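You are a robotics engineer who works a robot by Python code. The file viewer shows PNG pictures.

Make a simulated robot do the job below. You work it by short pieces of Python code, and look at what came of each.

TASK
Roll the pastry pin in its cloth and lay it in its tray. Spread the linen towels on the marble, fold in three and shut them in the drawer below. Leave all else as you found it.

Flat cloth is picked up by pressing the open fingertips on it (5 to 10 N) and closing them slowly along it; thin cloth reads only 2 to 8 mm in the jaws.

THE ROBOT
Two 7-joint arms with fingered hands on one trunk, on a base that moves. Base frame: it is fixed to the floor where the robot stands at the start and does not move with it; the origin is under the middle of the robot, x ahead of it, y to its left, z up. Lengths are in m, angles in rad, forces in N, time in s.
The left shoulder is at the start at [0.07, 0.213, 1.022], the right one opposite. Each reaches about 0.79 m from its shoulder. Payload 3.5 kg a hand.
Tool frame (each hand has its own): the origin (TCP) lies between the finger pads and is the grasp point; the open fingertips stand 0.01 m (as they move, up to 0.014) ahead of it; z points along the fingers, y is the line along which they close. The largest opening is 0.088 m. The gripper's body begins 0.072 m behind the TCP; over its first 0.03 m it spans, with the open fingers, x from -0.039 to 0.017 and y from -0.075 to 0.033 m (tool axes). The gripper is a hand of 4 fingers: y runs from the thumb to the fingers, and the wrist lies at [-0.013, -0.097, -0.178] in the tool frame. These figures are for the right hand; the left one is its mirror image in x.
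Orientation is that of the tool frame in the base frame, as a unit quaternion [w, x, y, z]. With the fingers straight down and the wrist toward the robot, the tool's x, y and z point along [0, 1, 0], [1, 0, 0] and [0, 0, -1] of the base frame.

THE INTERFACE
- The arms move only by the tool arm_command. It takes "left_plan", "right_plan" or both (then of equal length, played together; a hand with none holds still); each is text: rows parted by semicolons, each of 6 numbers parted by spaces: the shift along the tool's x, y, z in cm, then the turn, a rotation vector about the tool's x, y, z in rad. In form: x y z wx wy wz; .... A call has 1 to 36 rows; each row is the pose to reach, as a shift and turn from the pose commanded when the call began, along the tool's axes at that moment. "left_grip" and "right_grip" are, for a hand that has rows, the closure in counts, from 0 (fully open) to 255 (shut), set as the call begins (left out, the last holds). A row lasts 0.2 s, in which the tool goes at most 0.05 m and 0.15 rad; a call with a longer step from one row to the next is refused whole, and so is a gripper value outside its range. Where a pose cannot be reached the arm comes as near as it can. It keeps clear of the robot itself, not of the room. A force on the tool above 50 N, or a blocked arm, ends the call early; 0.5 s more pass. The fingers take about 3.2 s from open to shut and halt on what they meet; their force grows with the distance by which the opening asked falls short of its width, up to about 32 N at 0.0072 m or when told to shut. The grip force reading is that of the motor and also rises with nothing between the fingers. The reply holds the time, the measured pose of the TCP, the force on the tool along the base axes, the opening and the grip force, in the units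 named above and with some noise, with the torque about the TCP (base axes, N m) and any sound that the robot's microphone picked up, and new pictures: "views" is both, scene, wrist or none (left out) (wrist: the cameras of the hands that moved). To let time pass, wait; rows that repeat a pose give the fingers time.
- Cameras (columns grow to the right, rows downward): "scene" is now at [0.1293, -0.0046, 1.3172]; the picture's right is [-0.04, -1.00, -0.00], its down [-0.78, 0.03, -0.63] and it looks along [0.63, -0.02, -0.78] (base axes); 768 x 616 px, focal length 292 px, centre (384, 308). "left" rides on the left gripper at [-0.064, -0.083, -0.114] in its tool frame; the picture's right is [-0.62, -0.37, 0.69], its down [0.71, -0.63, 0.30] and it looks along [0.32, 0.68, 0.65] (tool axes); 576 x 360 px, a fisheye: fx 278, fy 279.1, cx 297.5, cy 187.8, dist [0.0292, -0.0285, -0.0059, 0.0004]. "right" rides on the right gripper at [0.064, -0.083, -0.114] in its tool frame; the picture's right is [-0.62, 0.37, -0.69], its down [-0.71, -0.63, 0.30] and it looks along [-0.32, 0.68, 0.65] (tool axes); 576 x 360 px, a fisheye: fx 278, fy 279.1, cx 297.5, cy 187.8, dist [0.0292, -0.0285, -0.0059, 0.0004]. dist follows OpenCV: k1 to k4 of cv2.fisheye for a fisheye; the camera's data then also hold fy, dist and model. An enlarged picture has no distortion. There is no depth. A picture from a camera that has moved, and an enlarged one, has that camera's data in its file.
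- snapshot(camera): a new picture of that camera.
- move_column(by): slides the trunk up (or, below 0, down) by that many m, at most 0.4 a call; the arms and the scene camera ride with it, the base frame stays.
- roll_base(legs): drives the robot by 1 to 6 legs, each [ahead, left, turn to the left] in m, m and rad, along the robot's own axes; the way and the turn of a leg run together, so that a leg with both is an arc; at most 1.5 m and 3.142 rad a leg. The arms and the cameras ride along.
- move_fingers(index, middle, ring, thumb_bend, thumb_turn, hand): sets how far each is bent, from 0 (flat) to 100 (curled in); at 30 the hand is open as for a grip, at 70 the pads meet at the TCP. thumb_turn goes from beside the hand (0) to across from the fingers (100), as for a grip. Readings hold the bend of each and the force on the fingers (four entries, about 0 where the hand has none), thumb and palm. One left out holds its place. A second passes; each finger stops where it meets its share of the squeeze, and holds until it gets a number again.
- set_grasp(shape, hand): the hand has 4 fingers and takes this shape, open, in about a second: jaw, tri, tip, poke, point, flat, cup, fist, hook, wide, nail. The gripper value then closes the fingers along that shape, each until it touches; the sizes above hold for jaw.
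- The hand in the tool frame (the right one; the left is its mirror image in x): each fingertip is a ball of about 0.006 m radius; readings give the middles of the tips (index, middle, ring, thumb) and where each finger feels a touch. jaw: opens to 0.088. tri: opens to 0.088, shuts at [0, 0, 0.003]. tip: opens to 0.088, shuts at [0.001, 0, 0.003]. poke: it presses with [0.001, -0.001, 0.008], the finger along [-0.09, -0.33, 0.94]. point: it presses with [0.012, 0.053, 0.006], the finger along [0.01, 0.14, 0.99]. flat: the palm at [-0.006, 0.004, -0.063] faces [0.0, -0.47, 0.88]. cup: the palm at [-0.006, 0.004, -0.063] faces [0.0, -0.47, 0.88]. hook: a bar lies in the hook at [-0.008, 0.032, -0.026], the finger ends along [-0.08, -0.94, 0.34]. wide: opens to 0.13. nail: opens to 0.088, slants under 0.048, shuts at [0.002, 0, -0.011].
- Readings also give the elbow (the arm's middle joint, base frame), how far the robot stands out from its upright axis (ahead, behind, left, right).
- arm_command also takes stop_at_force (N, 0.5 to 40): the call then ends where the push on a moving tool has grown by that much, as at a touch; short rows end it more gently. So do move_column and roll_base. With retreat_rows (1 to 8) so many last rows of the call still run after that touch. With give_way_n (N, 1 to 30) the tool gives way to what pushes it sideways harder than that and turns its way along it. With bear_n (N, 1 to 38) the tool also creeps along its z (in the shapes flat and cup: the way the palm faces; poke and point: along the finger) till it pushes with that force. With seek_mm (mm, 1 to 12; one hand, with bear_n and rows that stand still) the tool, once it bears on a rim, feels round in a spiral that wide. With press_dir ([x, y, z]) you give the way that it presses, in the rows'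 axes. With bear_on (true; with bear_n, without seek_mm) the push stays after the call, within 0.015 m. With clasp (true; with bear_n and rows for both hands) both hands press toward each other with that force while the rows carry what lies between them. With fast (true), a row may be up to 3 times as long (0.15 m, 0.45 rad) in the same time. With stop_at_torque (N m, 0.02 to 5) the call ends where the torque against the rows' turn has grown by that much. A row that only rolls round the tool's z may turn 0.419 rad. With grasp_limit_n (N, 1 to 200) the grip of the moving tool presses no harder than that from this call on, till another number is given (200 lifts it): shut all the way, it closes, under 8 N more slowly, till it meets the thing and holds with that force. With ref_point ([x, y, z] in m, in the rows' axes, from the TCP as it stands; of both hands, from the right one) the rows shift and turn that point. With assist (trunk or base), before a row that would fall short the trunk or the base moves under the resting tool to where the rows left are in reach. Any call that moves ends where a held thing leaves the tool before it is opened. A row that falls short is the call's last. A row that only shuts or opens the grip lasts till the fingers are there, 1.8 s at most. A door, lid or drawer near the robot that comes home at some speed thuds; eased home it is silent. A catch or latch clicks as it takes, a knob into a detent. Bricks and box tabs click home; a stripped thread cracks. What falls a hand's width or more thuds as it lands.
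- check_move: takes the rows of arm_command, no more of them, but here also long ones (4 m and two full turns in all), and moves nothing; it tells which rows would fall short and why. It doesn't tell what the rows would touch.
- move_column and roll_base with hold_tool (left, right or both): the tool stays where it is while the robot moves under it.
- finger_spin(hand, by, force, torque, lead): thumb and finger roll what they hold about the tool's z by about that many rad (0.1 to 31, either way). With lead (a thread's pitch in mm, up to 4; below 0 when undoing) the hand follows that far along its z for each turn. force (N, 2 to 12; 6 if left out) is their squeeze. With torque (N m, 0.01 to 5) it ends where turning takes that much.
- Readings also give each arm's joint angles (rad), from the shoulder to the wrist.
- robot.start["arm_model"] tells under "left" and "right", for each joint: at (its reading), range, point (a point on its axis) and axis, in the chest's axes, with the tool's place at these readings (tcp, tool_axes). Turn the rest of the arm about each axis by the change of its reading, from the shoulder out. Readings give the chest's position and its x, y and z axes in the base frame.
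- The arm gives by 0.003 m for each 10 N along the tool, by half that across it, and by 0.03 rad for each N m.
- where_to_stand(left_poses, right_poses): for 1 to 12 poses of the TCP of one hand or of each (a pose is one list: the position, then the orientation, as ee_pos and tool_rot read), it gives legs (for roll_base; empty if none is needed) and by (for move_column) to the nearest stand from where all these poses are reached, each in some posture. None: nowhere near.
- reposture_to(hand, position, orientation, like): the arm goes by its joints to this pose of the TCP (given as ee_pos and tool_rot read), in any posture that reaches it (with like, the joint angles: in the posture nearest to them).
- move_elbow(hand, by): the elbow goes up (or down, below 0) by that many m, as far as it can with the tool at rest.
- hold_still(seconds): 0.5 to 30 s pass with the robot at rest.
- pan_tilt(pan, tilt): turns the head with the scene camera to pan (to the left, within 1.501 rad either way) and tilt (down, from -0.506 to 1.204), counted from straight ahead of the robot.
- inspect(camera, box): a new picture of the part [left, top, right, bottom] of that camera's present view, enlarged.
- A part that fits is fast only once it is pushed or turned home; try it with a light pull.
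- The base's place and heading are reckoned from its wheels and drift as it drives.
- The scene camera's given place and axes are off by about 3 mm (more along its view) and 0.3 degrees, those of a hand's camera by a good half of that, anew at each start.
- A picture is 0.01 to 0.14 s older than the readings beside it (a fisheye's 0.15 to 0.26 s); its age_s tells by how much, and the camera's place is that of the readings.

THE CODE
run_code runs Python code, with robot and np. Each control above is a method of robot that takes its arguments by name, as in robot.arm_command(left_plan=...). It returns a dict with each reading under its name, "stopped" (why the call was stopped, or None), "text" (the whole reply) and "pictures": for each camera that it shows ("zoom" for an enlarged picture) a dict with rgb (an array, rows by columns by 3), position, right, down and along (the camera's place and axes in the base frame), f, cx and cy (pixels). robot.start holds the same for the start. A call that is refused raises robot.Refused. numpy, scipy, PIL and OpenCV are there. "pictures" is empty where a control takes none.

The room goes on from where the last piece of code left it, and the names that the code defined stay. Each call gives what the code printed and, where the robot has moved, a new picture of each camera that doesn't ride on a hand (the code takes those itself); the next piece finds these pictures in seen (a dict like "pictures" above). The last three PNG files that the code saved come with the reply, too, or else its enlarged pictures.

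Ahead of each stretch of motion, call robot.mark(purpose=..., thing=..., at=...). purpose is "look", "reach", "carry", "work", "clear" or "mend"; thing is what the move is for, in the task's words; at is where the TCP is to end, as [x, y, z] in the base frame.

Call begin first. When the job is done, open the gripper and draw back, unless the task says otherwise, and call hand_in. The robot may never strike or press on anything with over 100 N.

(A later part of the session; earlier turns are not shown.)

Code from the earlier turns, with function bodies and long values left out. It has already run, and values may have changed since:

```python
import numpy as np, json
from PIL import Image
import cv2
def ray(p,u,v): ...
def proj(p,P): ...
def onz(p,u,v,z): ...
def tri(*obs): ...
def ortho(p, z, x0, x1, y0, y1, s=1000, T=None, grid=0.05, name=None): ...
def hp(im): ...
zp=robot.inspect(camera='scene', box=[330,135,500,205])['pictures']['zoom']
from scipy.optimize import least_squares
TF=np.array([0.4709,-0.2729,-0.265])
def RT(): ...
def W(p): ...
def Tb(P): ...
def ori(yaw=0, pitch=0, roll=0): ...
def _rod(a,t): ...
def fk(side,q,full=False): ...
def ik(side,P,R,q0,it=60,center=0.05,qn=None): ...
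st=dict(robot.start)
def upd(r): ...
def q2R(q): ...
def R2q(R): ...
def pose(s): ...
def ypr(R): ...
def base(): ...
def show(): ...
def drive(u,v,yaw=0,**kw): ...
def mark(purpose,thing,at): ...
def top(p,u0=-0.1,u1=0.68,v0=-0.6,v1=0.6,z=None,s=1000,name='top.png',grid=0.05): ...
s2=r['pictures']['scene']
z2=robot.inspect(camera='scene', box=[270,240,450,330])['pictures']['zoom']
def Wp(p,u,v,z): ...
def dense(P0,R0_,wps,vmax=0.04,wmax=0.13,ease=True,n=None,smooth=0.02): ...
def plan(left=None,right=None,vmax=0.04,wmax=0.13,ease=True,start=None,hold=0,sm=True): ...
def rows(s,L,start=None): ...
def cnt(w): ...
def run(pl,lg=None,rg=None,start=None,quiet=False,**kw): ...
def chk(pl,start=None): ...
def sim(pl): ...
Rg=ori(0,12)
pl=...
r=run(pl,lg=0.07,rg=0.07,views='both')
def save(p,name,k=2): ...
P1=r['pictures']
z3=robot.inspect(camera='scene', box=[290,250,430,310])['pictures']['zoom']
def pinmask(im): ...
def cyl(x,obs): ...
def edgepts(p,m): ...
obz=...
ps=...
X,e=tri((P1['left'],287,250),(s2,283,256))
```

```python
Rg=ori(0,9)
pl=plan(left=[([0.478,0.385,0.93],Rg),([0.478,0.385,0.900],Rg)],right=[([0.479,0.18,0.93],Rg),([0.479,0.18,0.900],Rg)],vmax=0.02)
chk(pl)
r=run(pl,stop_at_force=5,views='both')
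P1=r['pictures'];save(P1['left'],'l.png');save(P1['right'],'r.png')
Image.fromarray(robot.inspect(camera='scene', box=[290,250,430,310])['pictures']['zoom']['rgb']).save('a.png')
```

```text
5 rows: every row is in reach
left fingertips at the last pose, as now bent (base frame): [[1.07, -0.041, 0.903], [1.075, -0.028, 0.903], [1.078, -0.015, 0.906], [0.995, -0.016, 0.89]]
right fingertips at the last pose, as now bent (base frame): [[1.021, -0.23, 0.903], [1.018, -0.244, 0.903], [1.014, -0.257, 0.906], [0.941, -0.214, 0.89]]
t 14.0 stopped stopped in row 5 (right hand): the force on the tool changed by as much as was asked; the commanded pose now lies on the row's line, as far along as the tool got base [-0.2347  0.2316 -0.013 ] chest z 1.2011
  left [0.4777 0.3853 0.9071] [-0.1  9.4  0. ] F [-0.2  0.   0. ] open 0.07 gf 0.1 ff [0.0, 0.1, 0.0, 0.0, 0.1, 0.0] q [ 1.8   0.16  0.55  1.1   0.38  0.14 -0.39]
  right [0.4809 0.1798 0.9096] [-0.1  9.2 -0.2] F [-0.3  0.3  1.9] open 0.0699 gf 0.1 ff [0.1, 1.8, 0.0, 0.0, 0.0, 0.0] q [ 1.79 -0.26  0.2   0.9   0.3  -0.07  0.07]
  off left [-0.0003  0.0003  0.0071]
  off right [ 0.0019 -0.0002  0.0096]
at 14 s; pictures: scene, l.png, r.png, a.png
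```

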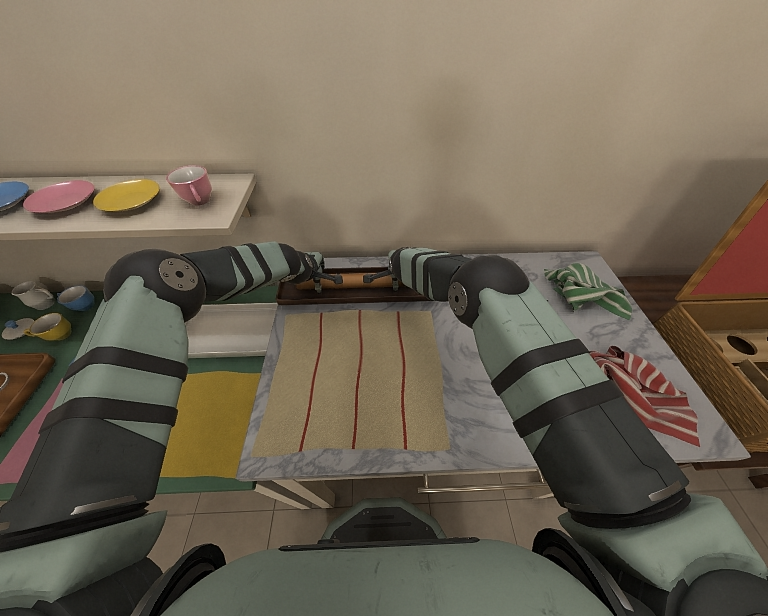

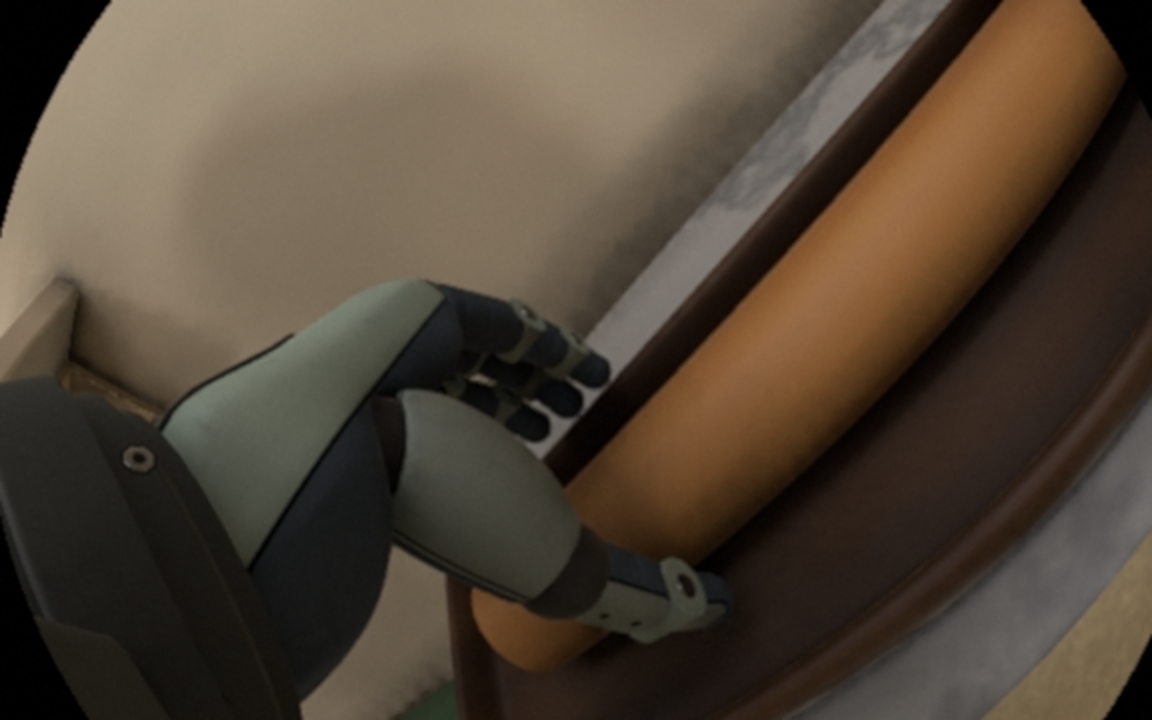

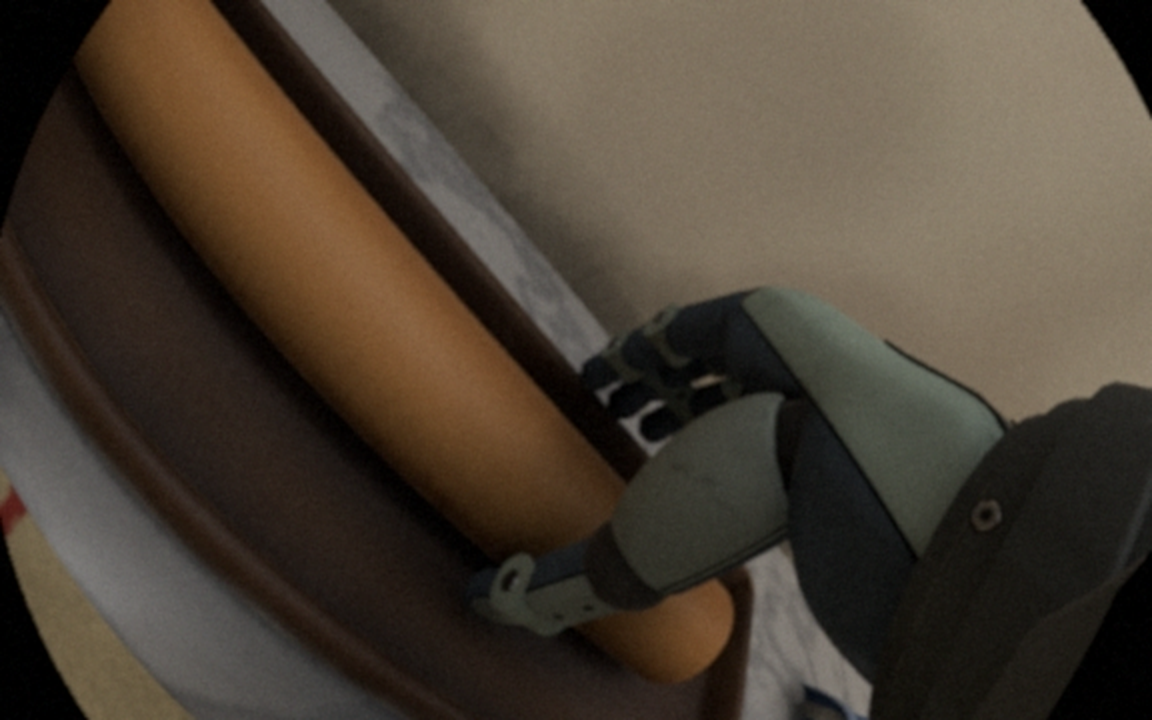

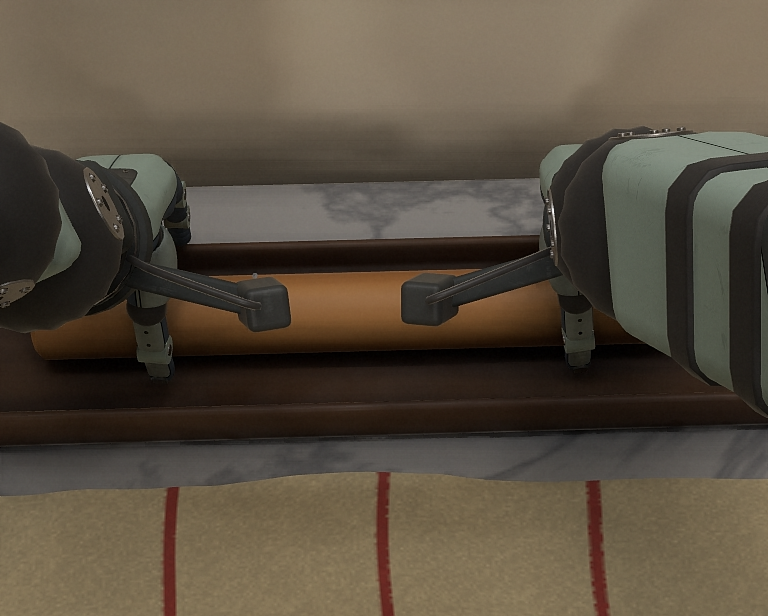

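```python
oldR=ps[0]
def pinmask2(im):
    h=cv2.cvtColor(cv2.GaussianBlur(im,(0,0),0.7),cv2.COLOR_RGB2HSV);return (h[...,0]>6)&(h[...,0]<19)&(h[...,1]>125)&(h[...,2]>48)
for nm,pp in (('r+old',[P1['right'],oldR]),('r',[P1['right']]),('l',[P1['left']])):
    ob=sum([edgepts(p,pinmask(p['rgb'])) for p in pp],[])
    if len(pp)==1: ob+=obz*6
    f=least_squares(cyl,[0.47,0.91,0,0.02],args=(ob,),loss='cauchy',f_scale=0.001);print(nm,f.x,np.median(abs(f.fun)))
    for rad in (0.019,0.021):
        ob=sum([edgepts(p,pinmask(p['rgb'])) for p in pp],[])
        f=least_squares(lambda x:cyl([x[0],x[1],0.012,rad],ob),[0.47,0.91],loss='cauchy',f_scale=0.001);print('   ',rad,f.x,np.median(abs(f.fun)))
print([ (k,st[k]) for k in st if 'touch' in k or 'feel' in k])
print(r['text'])
```

```text
r+old [0.47   0.9119 0.007  0.0168] 0.0004574934652034207
    0.019 [0.4762 0.9034] 0.0014662157625966003
    0.021 [0.4832 0.8951] 0.003139581919580494
r [0.492  0.8877 0.0107 0.0208] 0.0005121528219431924
    0.019 [0.4825 0.8984] 0.00036866271726582536
    0.021 [0.4931 0.8869] 0.0003963457141723005
l [0.4544 0.9256 0.0116 0.0193] 0.0007701469273427609
    0.019 [0.4729 0.8974] 0.0005571446744317282
    0.021 [0.4829 0.886 ] 0.0006233592465209464
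[('right_touch', [None, [-0.0083, 0.0424, 0.0106], None, None])]
t: 14.0
left_ee_pos: [1.0328, -0.0262, 0.9071]
left_tool_rot: [0.065, 0.792, 0.605, 0.05]
left_ft_force: [-0.2, 0.1, 0.0]
left_torque: [0.0, 0.0, 0.0]
left_opening: 0.07
left_grasp_force: 0.1
left_shape: jaw
left_bend: [39.0, 38.0, 38.0, 38.0, 98.0]
left_finger forces: [0.0, 0.1, 0.0, 0.0, 0.1, 0.0]
left_fingertips: [[-0.0047, 0.0398, 0.004], [0.0089, 0.042, 0.0028], [0.0232, 0.041, -0.0002], [0.0, -0.0414, 0.0033]]
left_joint angles: [1.805, 0.164, 0.55, 1.1, 0.382, 0.14, -0.386]
left_elbow: [0.723, 0.154, 1.2459]
right_ee_pos: [0.9821, -0.2253, 0.9096]
right_tool_rot: [0.065, 0.792, 0.605, 0.047]
right_ft_force: [-0.2, 0.4, 1.9]
right_torque: [-0.07, -0.06, -0.02]
right_opening: 0.0699
right_grasp_force: 0.1
right_shape: jaw
right_bend: [38.0, 38.0, 38.0, 38.0, 98.0]
right_finger forces: [0.1, 1.8, 0.0, 0.0, 0.0, 0.0]
right_fingertips: [[0.0049, 0.0406, 0.0027], [-0.0091, 0.0409, 0.0031], [-0.0224, 0.0413, 0.0005], [0.0002, -0.0414, 0.0026]]
right_touch: [-, [-0.0083, 0.0424, 0.0106], -, -]
right_joint angles: [1.789, -0.255, 0.197, 0.897, 0.298, -0.066, 0.07]
right_elbow: [0.611, -0.2079, 1.235]
left joints allow a turn about the tool's z of: [1.047, -0.698]
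right joints allow a turn about the tool's z of: [0.349, -0.873]
trunk travel left (down, up): [-0.765, 0.075]
robot x, y, heading: [0.3051, 0.0121, -0.278]
stands out: [0.77, 0.26, 0.32, 0.28]
chest position: [0.3128, 0.0157, 1.2011]
chest axes: [[0.9617, -0.2742, -0.0042], [0.2742, 0.9617, -0.0006], [0.0042, -0.0006, 1.0]]
head pan, tilt: [-0.037, 0.89]
stopped in row 5 (right hand): the force on the tool changed by as much as was asked; the commanded pose now lies on the row's line, as far along as the tool got
at 14 s; pictures: none, as the robot has not moved
```

```python
pl=plan(left=[([0.467,0.385,0.907],Rg)],right=[([0.470,0.18,0.909],Rg)],vmax=0.01,hold=5)
r=run(pl,lg=0.02,rg=0.02,grasp_limit_n=15,views='wrist')
print(st.get('left_touch'),st.get('right_touch'))
P1=r['pictures'];save(P1['left'],'l.png');save(P1['right'],'r.png')
```

```text
t 15.8 stopped None base [-0.2347  0.2316 -0.013 ] chest z 1.2011
  left [0.4676 0.3843 0.908 ] [-0.2  8.8 -0. ] F [ 0.7 -0.1  1.5] open 0.033 gf 15.1 ff [8.0, 4.4, 1.8, 0.0, 13.3, 0.0] q [ 1.83  0.18  0.55  1.17  0.39  0.16 -0.37]
  right [0.4686 0.1804 0.9081] [0.1 8.9 0.3] F [-0.   0.5  0. ] open 0.032 gf 16.1 ff [8.1, 3.9, 1.7, 0.1, 13.8, 0.0] q [ 1.83 -0.25  0.22  1.    0.3  -0.01  0.09]
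[[-0.0056, 0.0181, 0.0048], [0.0093, 0.0177, 0.0039], [0.0232, 0.0177, 0.0014], [0.0005, -0.0213, 0.0024]] [[0.0047, 0.0172, 0.003], [-0.0089, 0.0169, 0.0034], [-0.0232, 0.018, -0.0006], [0.0004, -0.0221, 0.0021]]
at 16 s; pictures: scene, l.png, r.png
```

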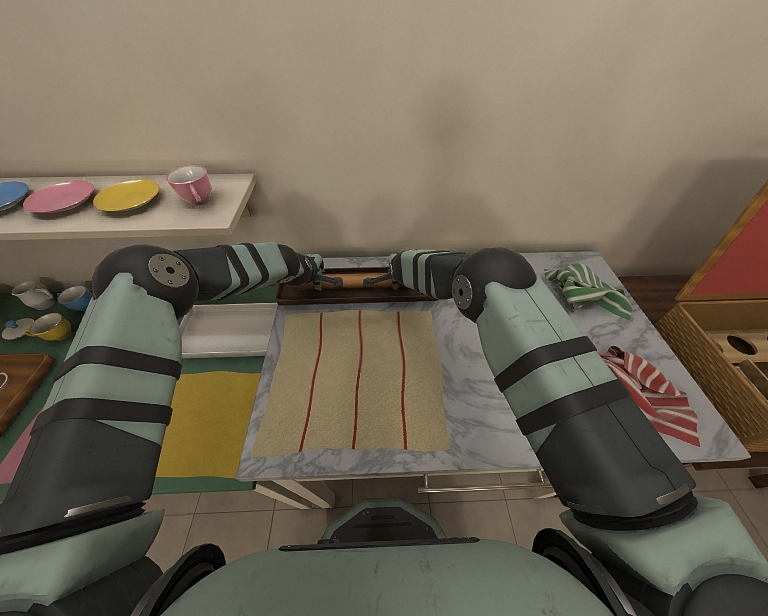

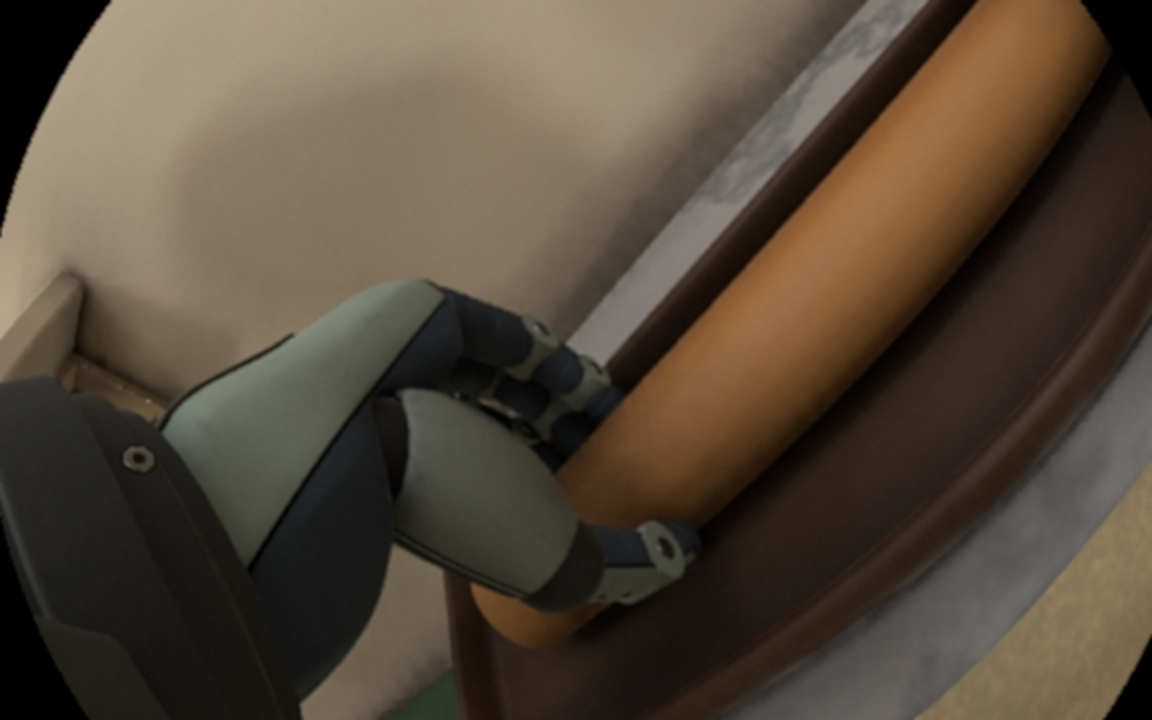

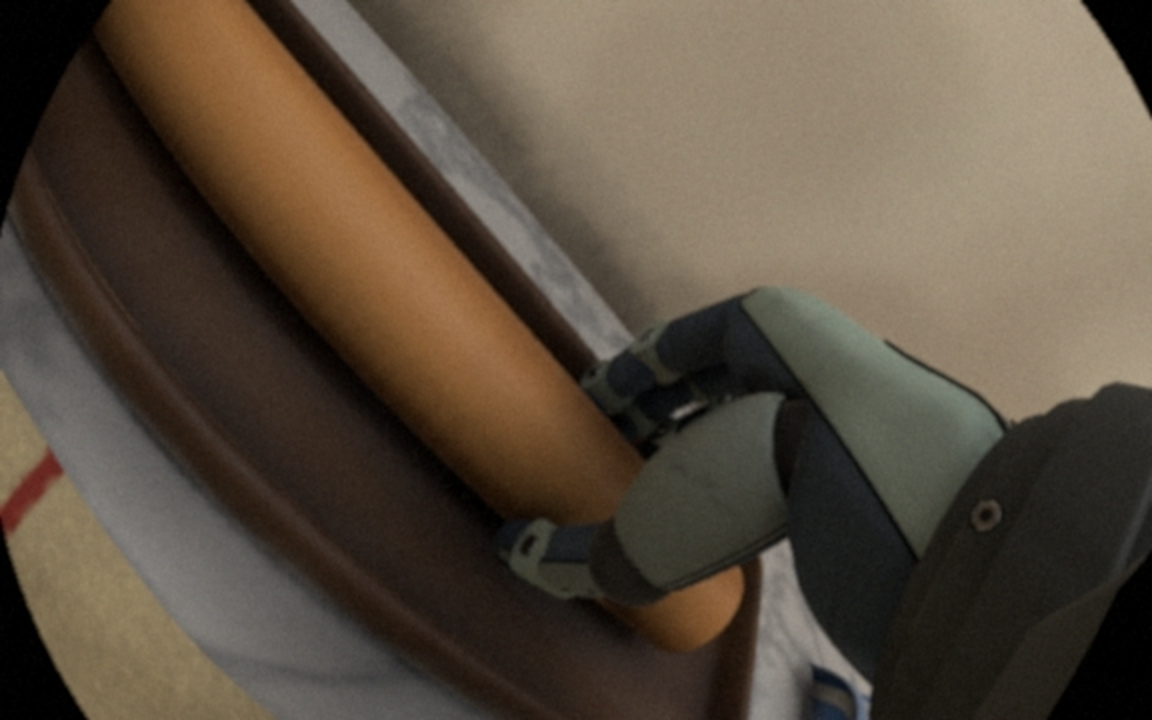

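```python
ZT=0.883
mark('carry','pastry pin',[0.175,0.39,0.905])
pL,pR=pose('left')[0],pose('right')[0];Rv=ori(0,0)
def both(cs,Rs,hv=0.102):
    return dict(left=[(np.array(c)+[0,hv,0],R) for c,R in zip(cs,Rs)],right=[(np.array(c)-[0,hv,0],R) for c,R in zip(cs,Rs)])
pl=plan(**both([[0.466,0.2823,0.945],[0.42,0.27,0.975],[0.272,0.24,0.955]],[Rg,Rg,Rv]),vmax=0.035)
chk(pl);r=run(pl)
def drive(u,v,yaw=0,**kw):
    b=base();d=np.array([u-b[0],v-b[1]]);dy=yaw-b[2];a=b[2]+dy/2;c,s=np.cos(a),np.sin(a)
    k=1 if abs(dy)<1e-4 else (dy/2)/np.sin(dy/2)
    return upd(robot.roll_base(legs=[[float(k*(c*d[0]+s*d[1])),float(k*(-s*d[0]+c*d[1])),float(dy)]],**kw))
r=drive(-0.33,0.282,-0.013);show()
def zoomT(u0,u1,v0,v1,z=None,name=None,cam='scene'):
    p=robot.snapshot(camera=cam)['pictures'][cam];z=ZT if z is None else z
    uv=proj(p,W([[u,v,zz] for u in(u0,u1) for v in(v0,v1) for zz in(z,z+0.04)]));h,w=p['rgb'].shape[:2]
    box=[int(max(0,uv[:,0].min())),int(max(0,uv[:,1].min())),int(min(w,uv[:,0].max())),int(min(h,uv[:,1].max()))]
    q=robot.inspect(camera=cam,box=box)['pictures']['zoom']
    if name: Image.fromarray(q['rgb']).save(name)
    return q
q=zoomT(-0.03,0.58,0.0,0.55);top(q,-0.05,0.6,0.0,0.56,s=1400);
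```

```text
9 rows: every row is in reach
left fingertips at the last pose, as now bent (base frame): [[0.842, -0.025, 0.951], [0.846, -0.012, 0.951], [0.85, 0.002, 0.954], [0.799, -0.008, 0.952]]
right fingertips at the last pose, as now bent (base frame): [[0.791, -0.211, 0.952], [0.787, -0.225, 0.952], [0.784, -0.239, 0.955], [0.745, -0.204, 0.953]]
t 18.0 stopped None base [-0.2347  0.2316 -0.013 ] chest z 1.2005
  left [0.2714 0.3429 0.9549] [0.2 0.2 0.3] F [-0.2  3.1 -1.4] open 0.0323 gf 15.7 ff [7.6, 4.0, 1.6, 0.0, 13.5, 0.0] q [2.22 0.24 0.68 2.04 0.76 0.36 0.08]
  right [0.2706 0.1364 0.9552] [ 0.1  0.2 -0.1] F [ 0.2 -3.4 -1.8] open 0.0316 gf 14.6 ff [8.3, 3.9, 1.8, 0.0, 13.8, 0.1] q [ 2.4  -0.12  0.36  2.04  0.34  0.28  0.27]
t 19.8 stopped None base [-0.3305  0.2896 -0.016 ] chest z 1.2005
  left [0.1757 0.3937 0.9549] [0.2 0.1 0.3] F [-0.3  2.8 -0.7] open 0.0321 gf 14.8 ff [7.7, 3.9, 1.7, 0.0, 13.3, 0.0] q [2.22 0.24 0.68 2.04 0.76 0.36 0.08]
  right [0.1753 0.1873 0.956 ] [-0.   0.  -0.2] F [ 0.1 -3.1 -1.8] open 0.0316 gf 14.8 ff [8.1, 3.9, 1.9, 0.0, 14.0, 0.1] q [ 2.4  -0.12  0.36  2.04  0.34  0.27  0.26]
at 20 s; pictures: scene, top.png
```

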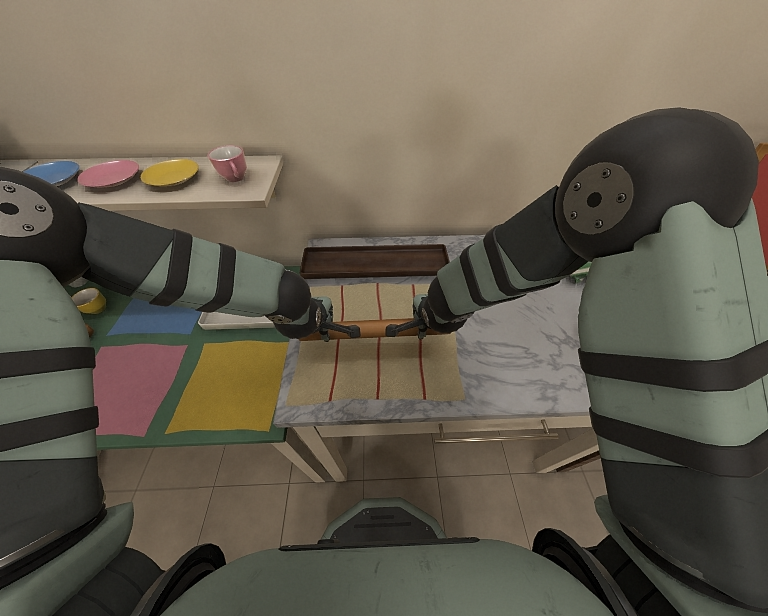

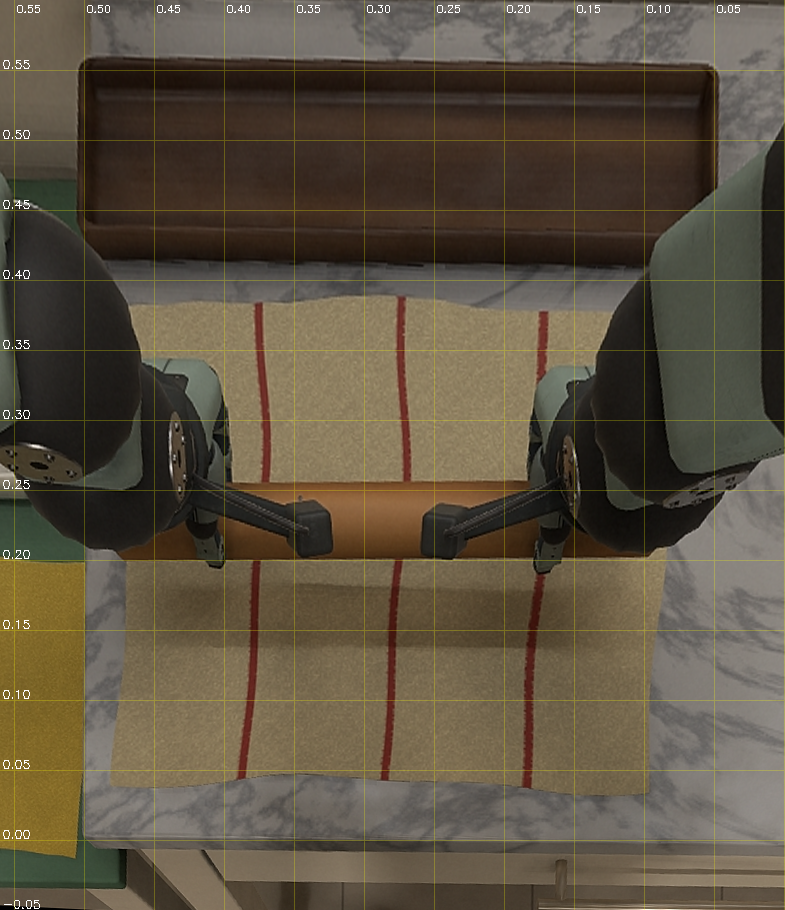

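```python
pl=plan(left=[([0.174,0.391,0.92],Rv)],right=[([0.172,0.1855,0.92],Rv)],vmax=0.02,ease=False)
r=run(pl,quiet=True)
pl=plan(left=[([0.174,0.391,0.895],Rv)],right=[([0.172,0.1855,0.895],Rv)],vmax=0.004,ease=False)
r=run(pl,stop_at_force=3)
```

```text
t 22.5 stopped stopped in row 7 (left hand): the force on the tool changed by as much as was asked; the commanded pose now lies on the row's line, as far along as the tool got base [-0.3304  0.2895 -0.016 ] chest z 1.2003
  left [0.1747 0.3911 0.9042] [-0.1  0.  -0.2] F [-0.4  2.3 -0.5] open 0.0315 gf 14.8 ff [7.3, 4.2, 1.9, 0.0, 13.6, 0.0] q [2.08 0.21 0.63 1.99 0.69 0.48 0.07]
  right [0.1722 0.1849 0.9018] [ 0.1 -0.   0. ] F [ 0.2 -2.5 -1.7] open 0.0316 gf 14.5 ff [8.7, 3.8, 1.6, 0.0, 13.7, 0.1] q [ 2.23 -0.15  0.32  2.    0.33  0.39  0.28]
  off left [0.0007 0.0001 0.0092]
  off right [ 0.0002 -0.0006  0.0068]
at 23 s; pictures: scene
```

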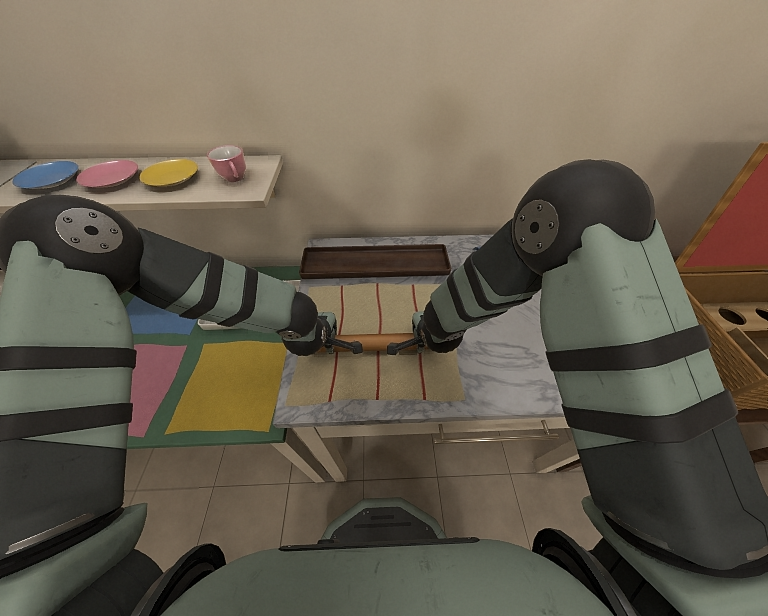

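```python
ZT=0.881
mark('clear','pastry pin',[0.174,0.39,0.95])
pL,pR=pose('left')[0],pose('right')[0]
pl={'left':[(pL-[0,0,0.001],Rv)]*4,'right':[(pR-[0,0,0.001],Rv)]*4}
r=run(pl,lg=0.056,rg=0.056,quiet=True)
pl=plan(left=[([0.174,0.391,0.95],Rv)],right=[([0.172,0.1855,0.95],Rv)],vmax=0.03,ease=False)
pl=plan(left=[([0.174,0.391,0.948],Rv),([0.13,0.40,0.955],Rv),([0.08,0.41,0.93],Rv)],right=[([0.172,0.1855,0.948],Rv),([0.13,0.175,0.955],Rv),([0.08,0.168,0.93],Rv)],vmax=0.03)
mark('reach','cloth of the pastry pin',[0.075,0.41,0.89])
chk(pl);r=run(pl,views='wrist')
P1=r['pictures']
top(P1['left'],-0.03,0.25,0.2,0.52,s=2200,name='l.png',grid=0.02);top(P1['right'],-0.03,0.25,0.06,0.38,s=2200,name='r.png',grid=0.02)
q=zoomT(-0.03,0.42,0.05,0.52);top(q,-0.05,0.45,0.0,0.56,s=1600);
```

```text
7 rows: every row is in reach
left fingertips at the last pose, as now bent (base frame): [[0.686, 0.089, 0.926], [0.691, 0.103, 0.925], [0.694, 0.115, 0.929], [0.622, 0.111, 0.926]]
right fingertips at the last pose, as now bent (base frame): [[0.625, -0.135, 0.925], [0.621, -0.15, 0.925], [0.619, -0.163, 0.929], [0.558, -0.122, 0.926]]
t 26.3 stopped None base [-0.3304  0.2895 -0.016 ] chest z 1.2005
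  left [0.0803 0.4105 0.93  ] [ 0.1  0.  -0.2] F [-0.1 -0.1  0. ] open 0.0568 gf 0.0 ff [0.1, 0.1, 0.1, 0.0, 0.1, 0.0] q [2.23 0.19 0.64 2.4  0.84 0.62 0.4 ]
  right [0.0805 0.168  0.9294] [-0.  -0.1 -0.1] F [0.2 0.1 0.3] open 0.0559 gf 0.1 ff [0.0, 0.0, 0.1, 0.0, 0.0, 0.0] q [ 2.41 -0.18  0.39  2.38  0.41  0.58  0.47]
at 26 s; pictures: scene, l.png, r.png, top.png
```

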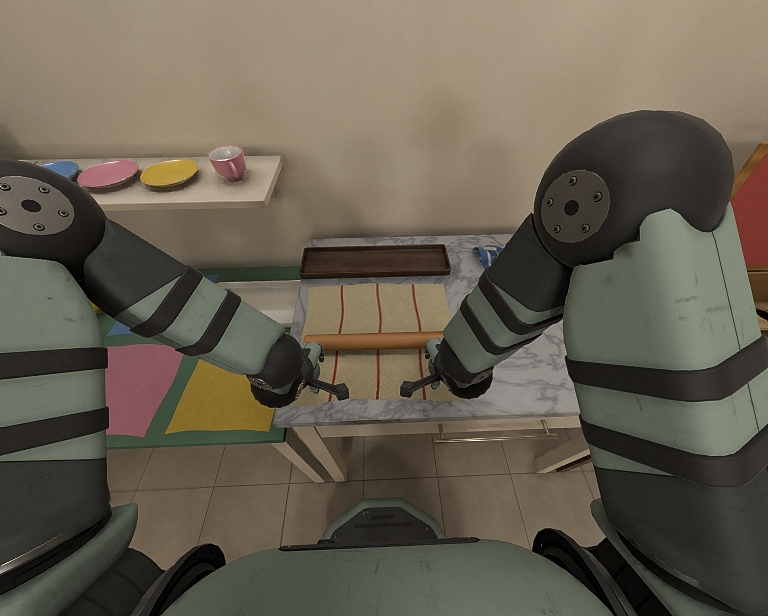

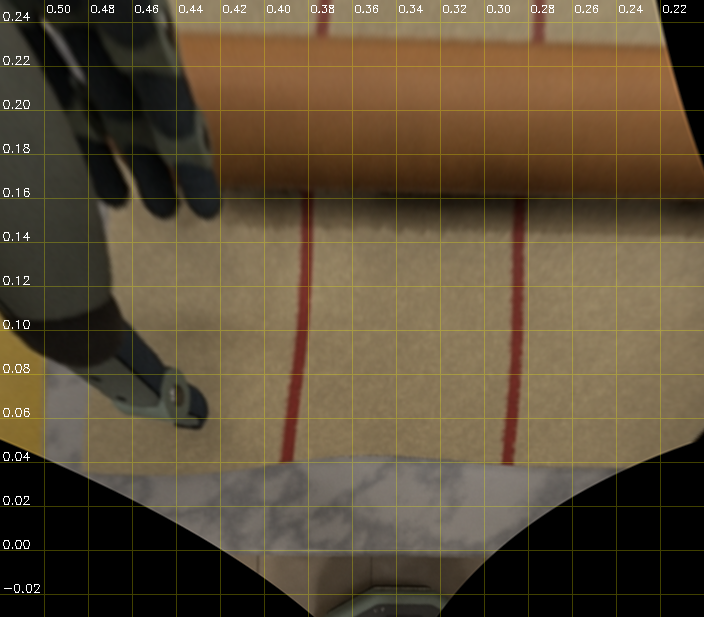

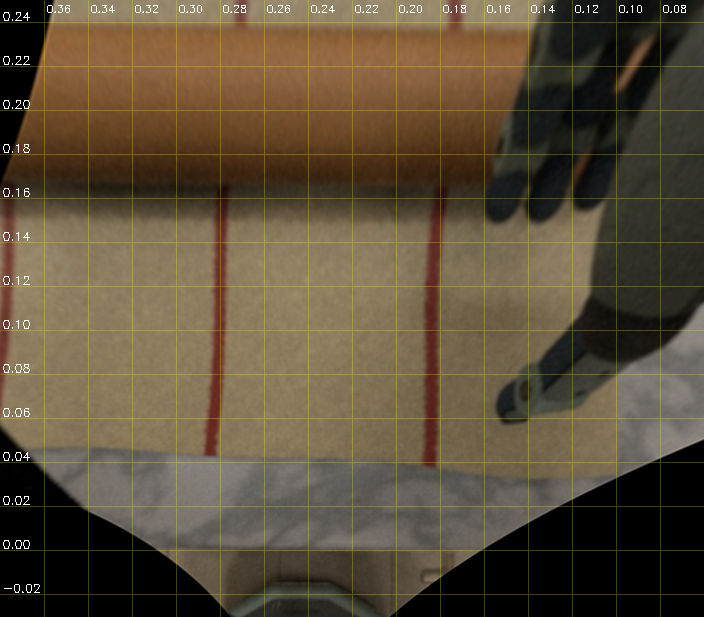

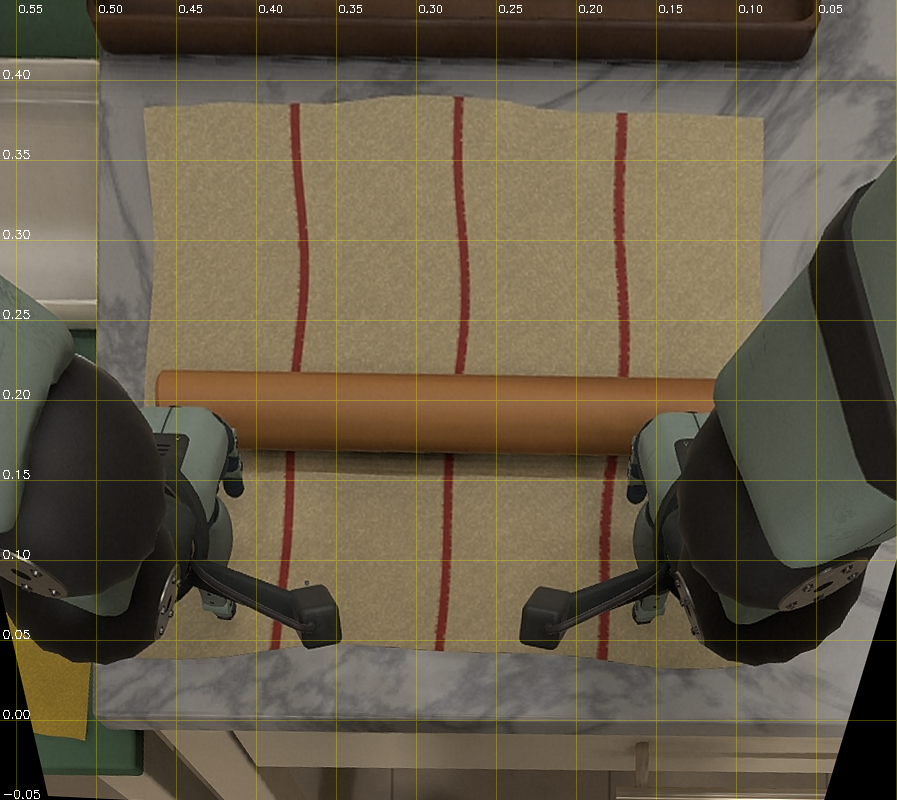

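```python
pl=plan(left=[([0.074,0.41,0.895],Rv)],right=[([0.071,0.168,0.895],Rv)],vmax=0.012,ease=False)
r=run(pl,lg=0.04,rg=0.04,quiet=True)
def still(n,sides=('left','right'),d=None):
    out={}
    for s in sides:
        p,R=pose(s);out[s]=[(p,R)]*n
    return out
r=run(still(5),bear_n=6)
print(st.get('left_touch'),st.get('right_touch'))
```

```text
t 28.9 stopped None base [-0.3304  0.2895 -0.016 ] chest z 1.2001
  left [0.0737 0.41   0.8878] [-0.   0.1  0.2] F [ 0.4 -0.1  6.7] open 0.0394 gf 0.0 ff [0.0, 0.0, 0.1, 0.0, 0.1, 0.0] q [2.08 0.13 0.6  2.35 0.85 0.74 0.44]
  right [0.0708 0.1689 0.892 ] [-0.1  0.3 -0. ] F [ 0.5 -0.2  6.5] open 0.0401 gf 0.0 ff [0.0, 0.0, 0.1, 0.0, 0.1, 0.0] q [ 2.24 -0.19  0.4   2.35  0.52  0.7   0.54]
  off left [-0.0002  0.0003 -0.0071]
[[-0.005, 0.0182, 0.0038], [0.0095, 0.0181, 0.0039], [0.0223, 0.0182, 0.0004], [-0.0005, -0.0223, 0.0031]] [[0.0037, 0.0176, 0.0024], [-0.0095, 0.0167, 0.003], [-0.0229, 0.0182, 0.0005], [-0.0001, -0.022, 0.0022]]
at 29 s; pictures: scene
```

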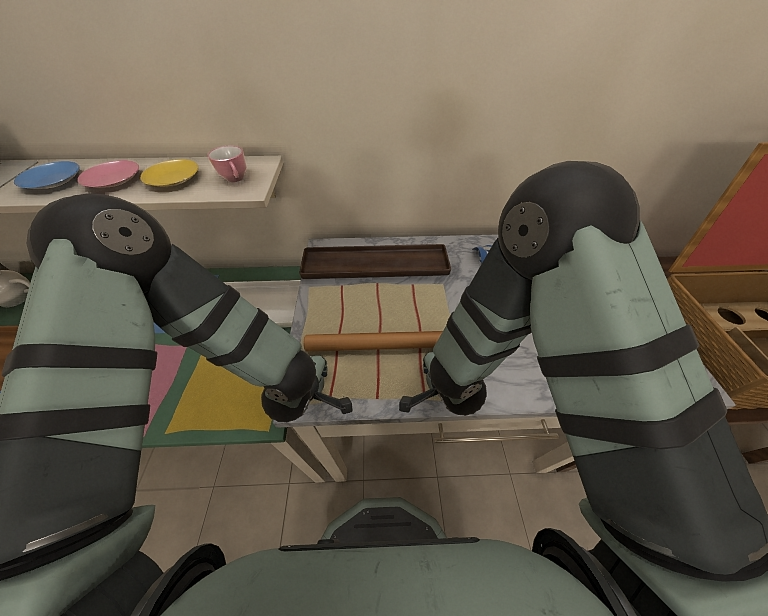

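```python
def upd(r):
    for k in ('left_touch','right_touch'): st.pop(k,None)
    for k,v in r.items():
        if k!='pictures': st[k]=v
    return r
def pinch(sh,n=None,N=6,lim=25,views='wrist'):
    """sh: {side: shift along tool y in m while closing}"""
    w=max(st[s+'_opening'] for s in sh);n=n or int(np.ceil(w/0.0055))
    a={}
    for s,d in sh.items():
        a[s+'_plan']='; '.join(f'0 {100*d*min(1,(i+1)/n):.3f} 0 0 0 0' for i in range(n+2));a[s+'_grip']=255
    r=upd(robot.arm_command(**a,bear_n=N,grasp_limit_n=lim,views=views));show();return r
mark('work','cloth of the pastry pin',[0.09,0.41,0.888])
r=pinch({'left':0.016,'right':0.016})
P1=r['pictures'];save(P1['left'],'l.png');save(P1['right'],'r.png')
q=zoomT(-0.03,0.42,0.05,0.52,name='a.png')
```

```text
t 31.4 stopped None base [-0.3304  0.2895 -0.016 ] chest z 1.2
  left [0.0898 0.4088 0.8888] [-0.   0.2  0.1] F [-0.2 -1.3  5. ] open 0.0 gf 24.6 ff [0.0, 0.1, 0.0, 0.0, 0.0, 0.0] q [2.08 0.16 0.6  2.3  0.8  0.71 0.35]
  right [0.0862 0.1694 0.893 ] [-0.   0.   0.3] F [-1.2  2.   7.3] open 0.0 gf 24.8 ff [0.0, 0.0, 0.0, 0.0, 0.0, 0.0] q [ 2.24 -0.15  0.38  2.3   0.47  0.65  0.45]
at 31 s; pictures: scene, l.png, r.png, a.png
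```

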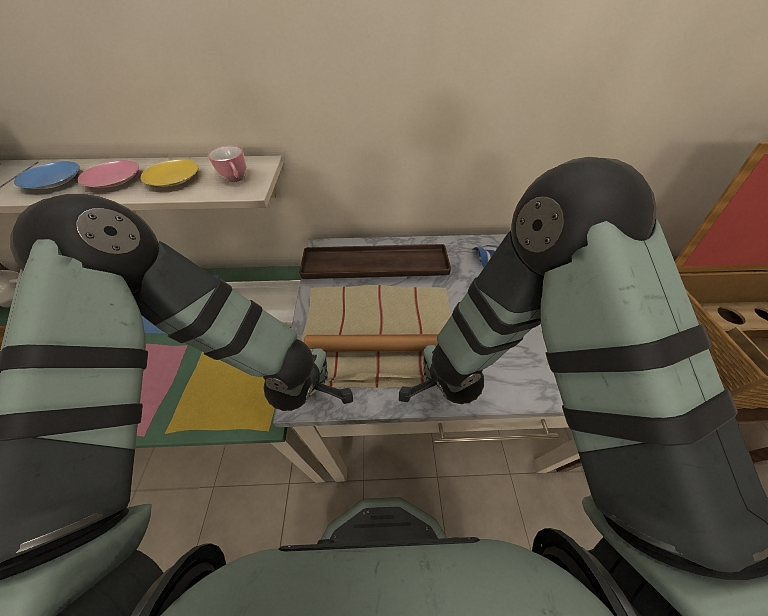

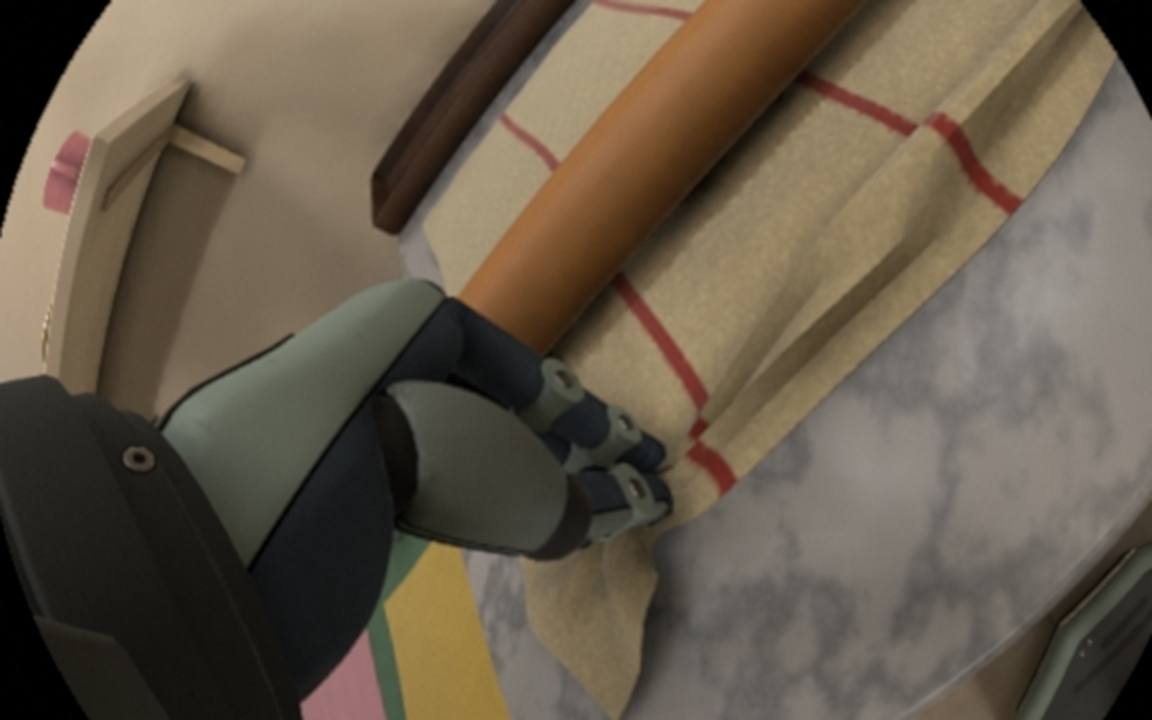

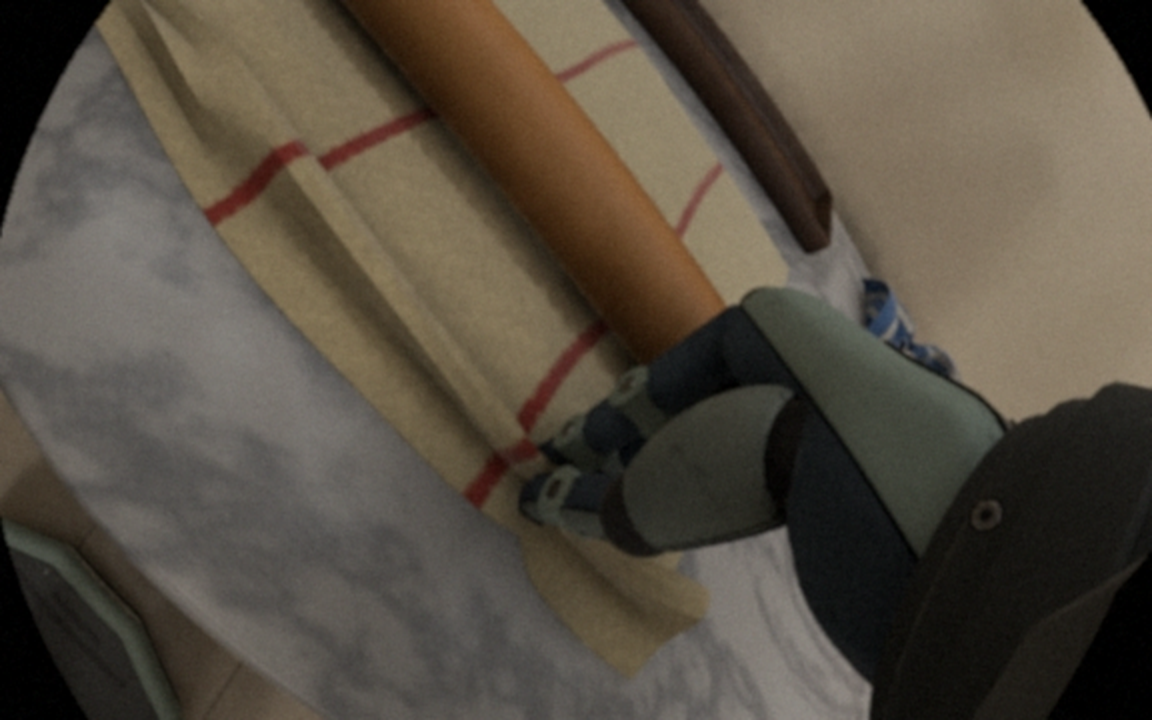

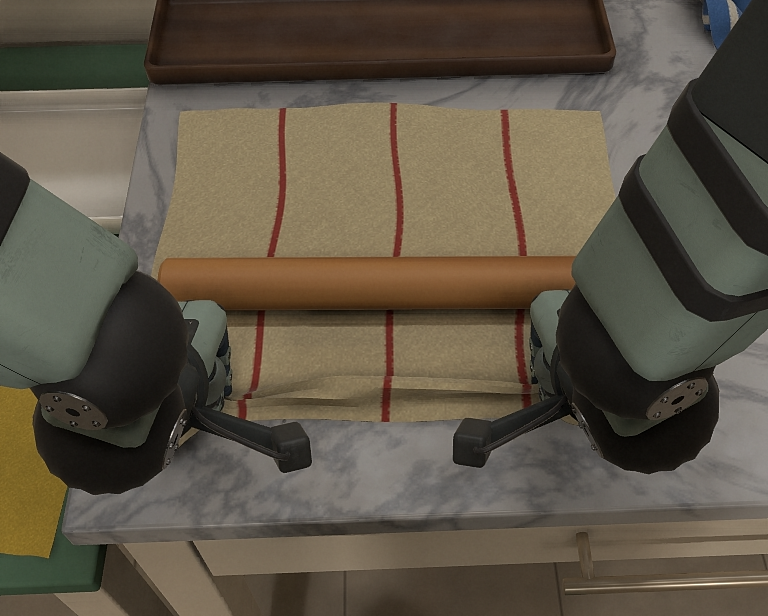

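```python
def pair(wps,vl,vr,du=0.0,dz=0.0):
    return dict(left=[([u+du,vl,z-dz],R) for u,z,R in wps],right=[([u-du,vr,z+dz],R) for u,z,R in wps])
mark('work','cloth of the pastry pin',[0.248,0.41,0.912])
pl=plan(**pair([(0.093,0.912,ori(0,-2)),(0.113,0.94,ori(0,-7)),(0.145,0.956,ori(0,-12))],0.409,0.169,0.001,0.001),vmax=0.018)
chk(pl);r=run(pl,views='wrist')
P1=r['pictures'];save(P1['left'],'l.png');save(P1['right'],'r.png')
q=zoomT(-0.03,0.42,0.05,0.52,name='a.png')
```

```text
7 rows: every row is in reach
left fingertips at the last pose, as now bent (base frame): [[0.719, 0.079, 0.948], [0.722, 0.093, 0.949], [0.723, 0.107, 0.951], [0.711, 0.087, 0.95]]
right fingertips at the last pose, as now bent (base frame): [[0.656, -0.144, 0.951], [0.649, -0.156, 0.952], [0.645, -0.171, 0.955], [0.646, -0.146, 0.953]]
t 33.3 stopped None base [-0.3304  0.2895 -0.016 ] chest z 1.2001
  left [0.1464 0.4091 0.9525] [  0.2 -12.5  -0.1] F [-0.1 -2.4  0. ] open 0.0 gf 24.9 ff [0.0, 0.1, 0.1, 0.0, 0.1, 0.0] q [2.26 0.3  0.65 2.03 0.71 0.09 0.  ]
  right [0.1437 0.1684 0.9545] [ -0.1 -11.8  -0.2] F [-0.5  2.5  0.2] open 0.0 gf 25.7 ff [0.0, 0.1, 0.0, 0.1, 0.0, 0.0] q [2.41 0.   0.38 2.04 0.35 0.04 0.15]
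at 34 s; pictures: scene, l.png, r.png, a.png
```

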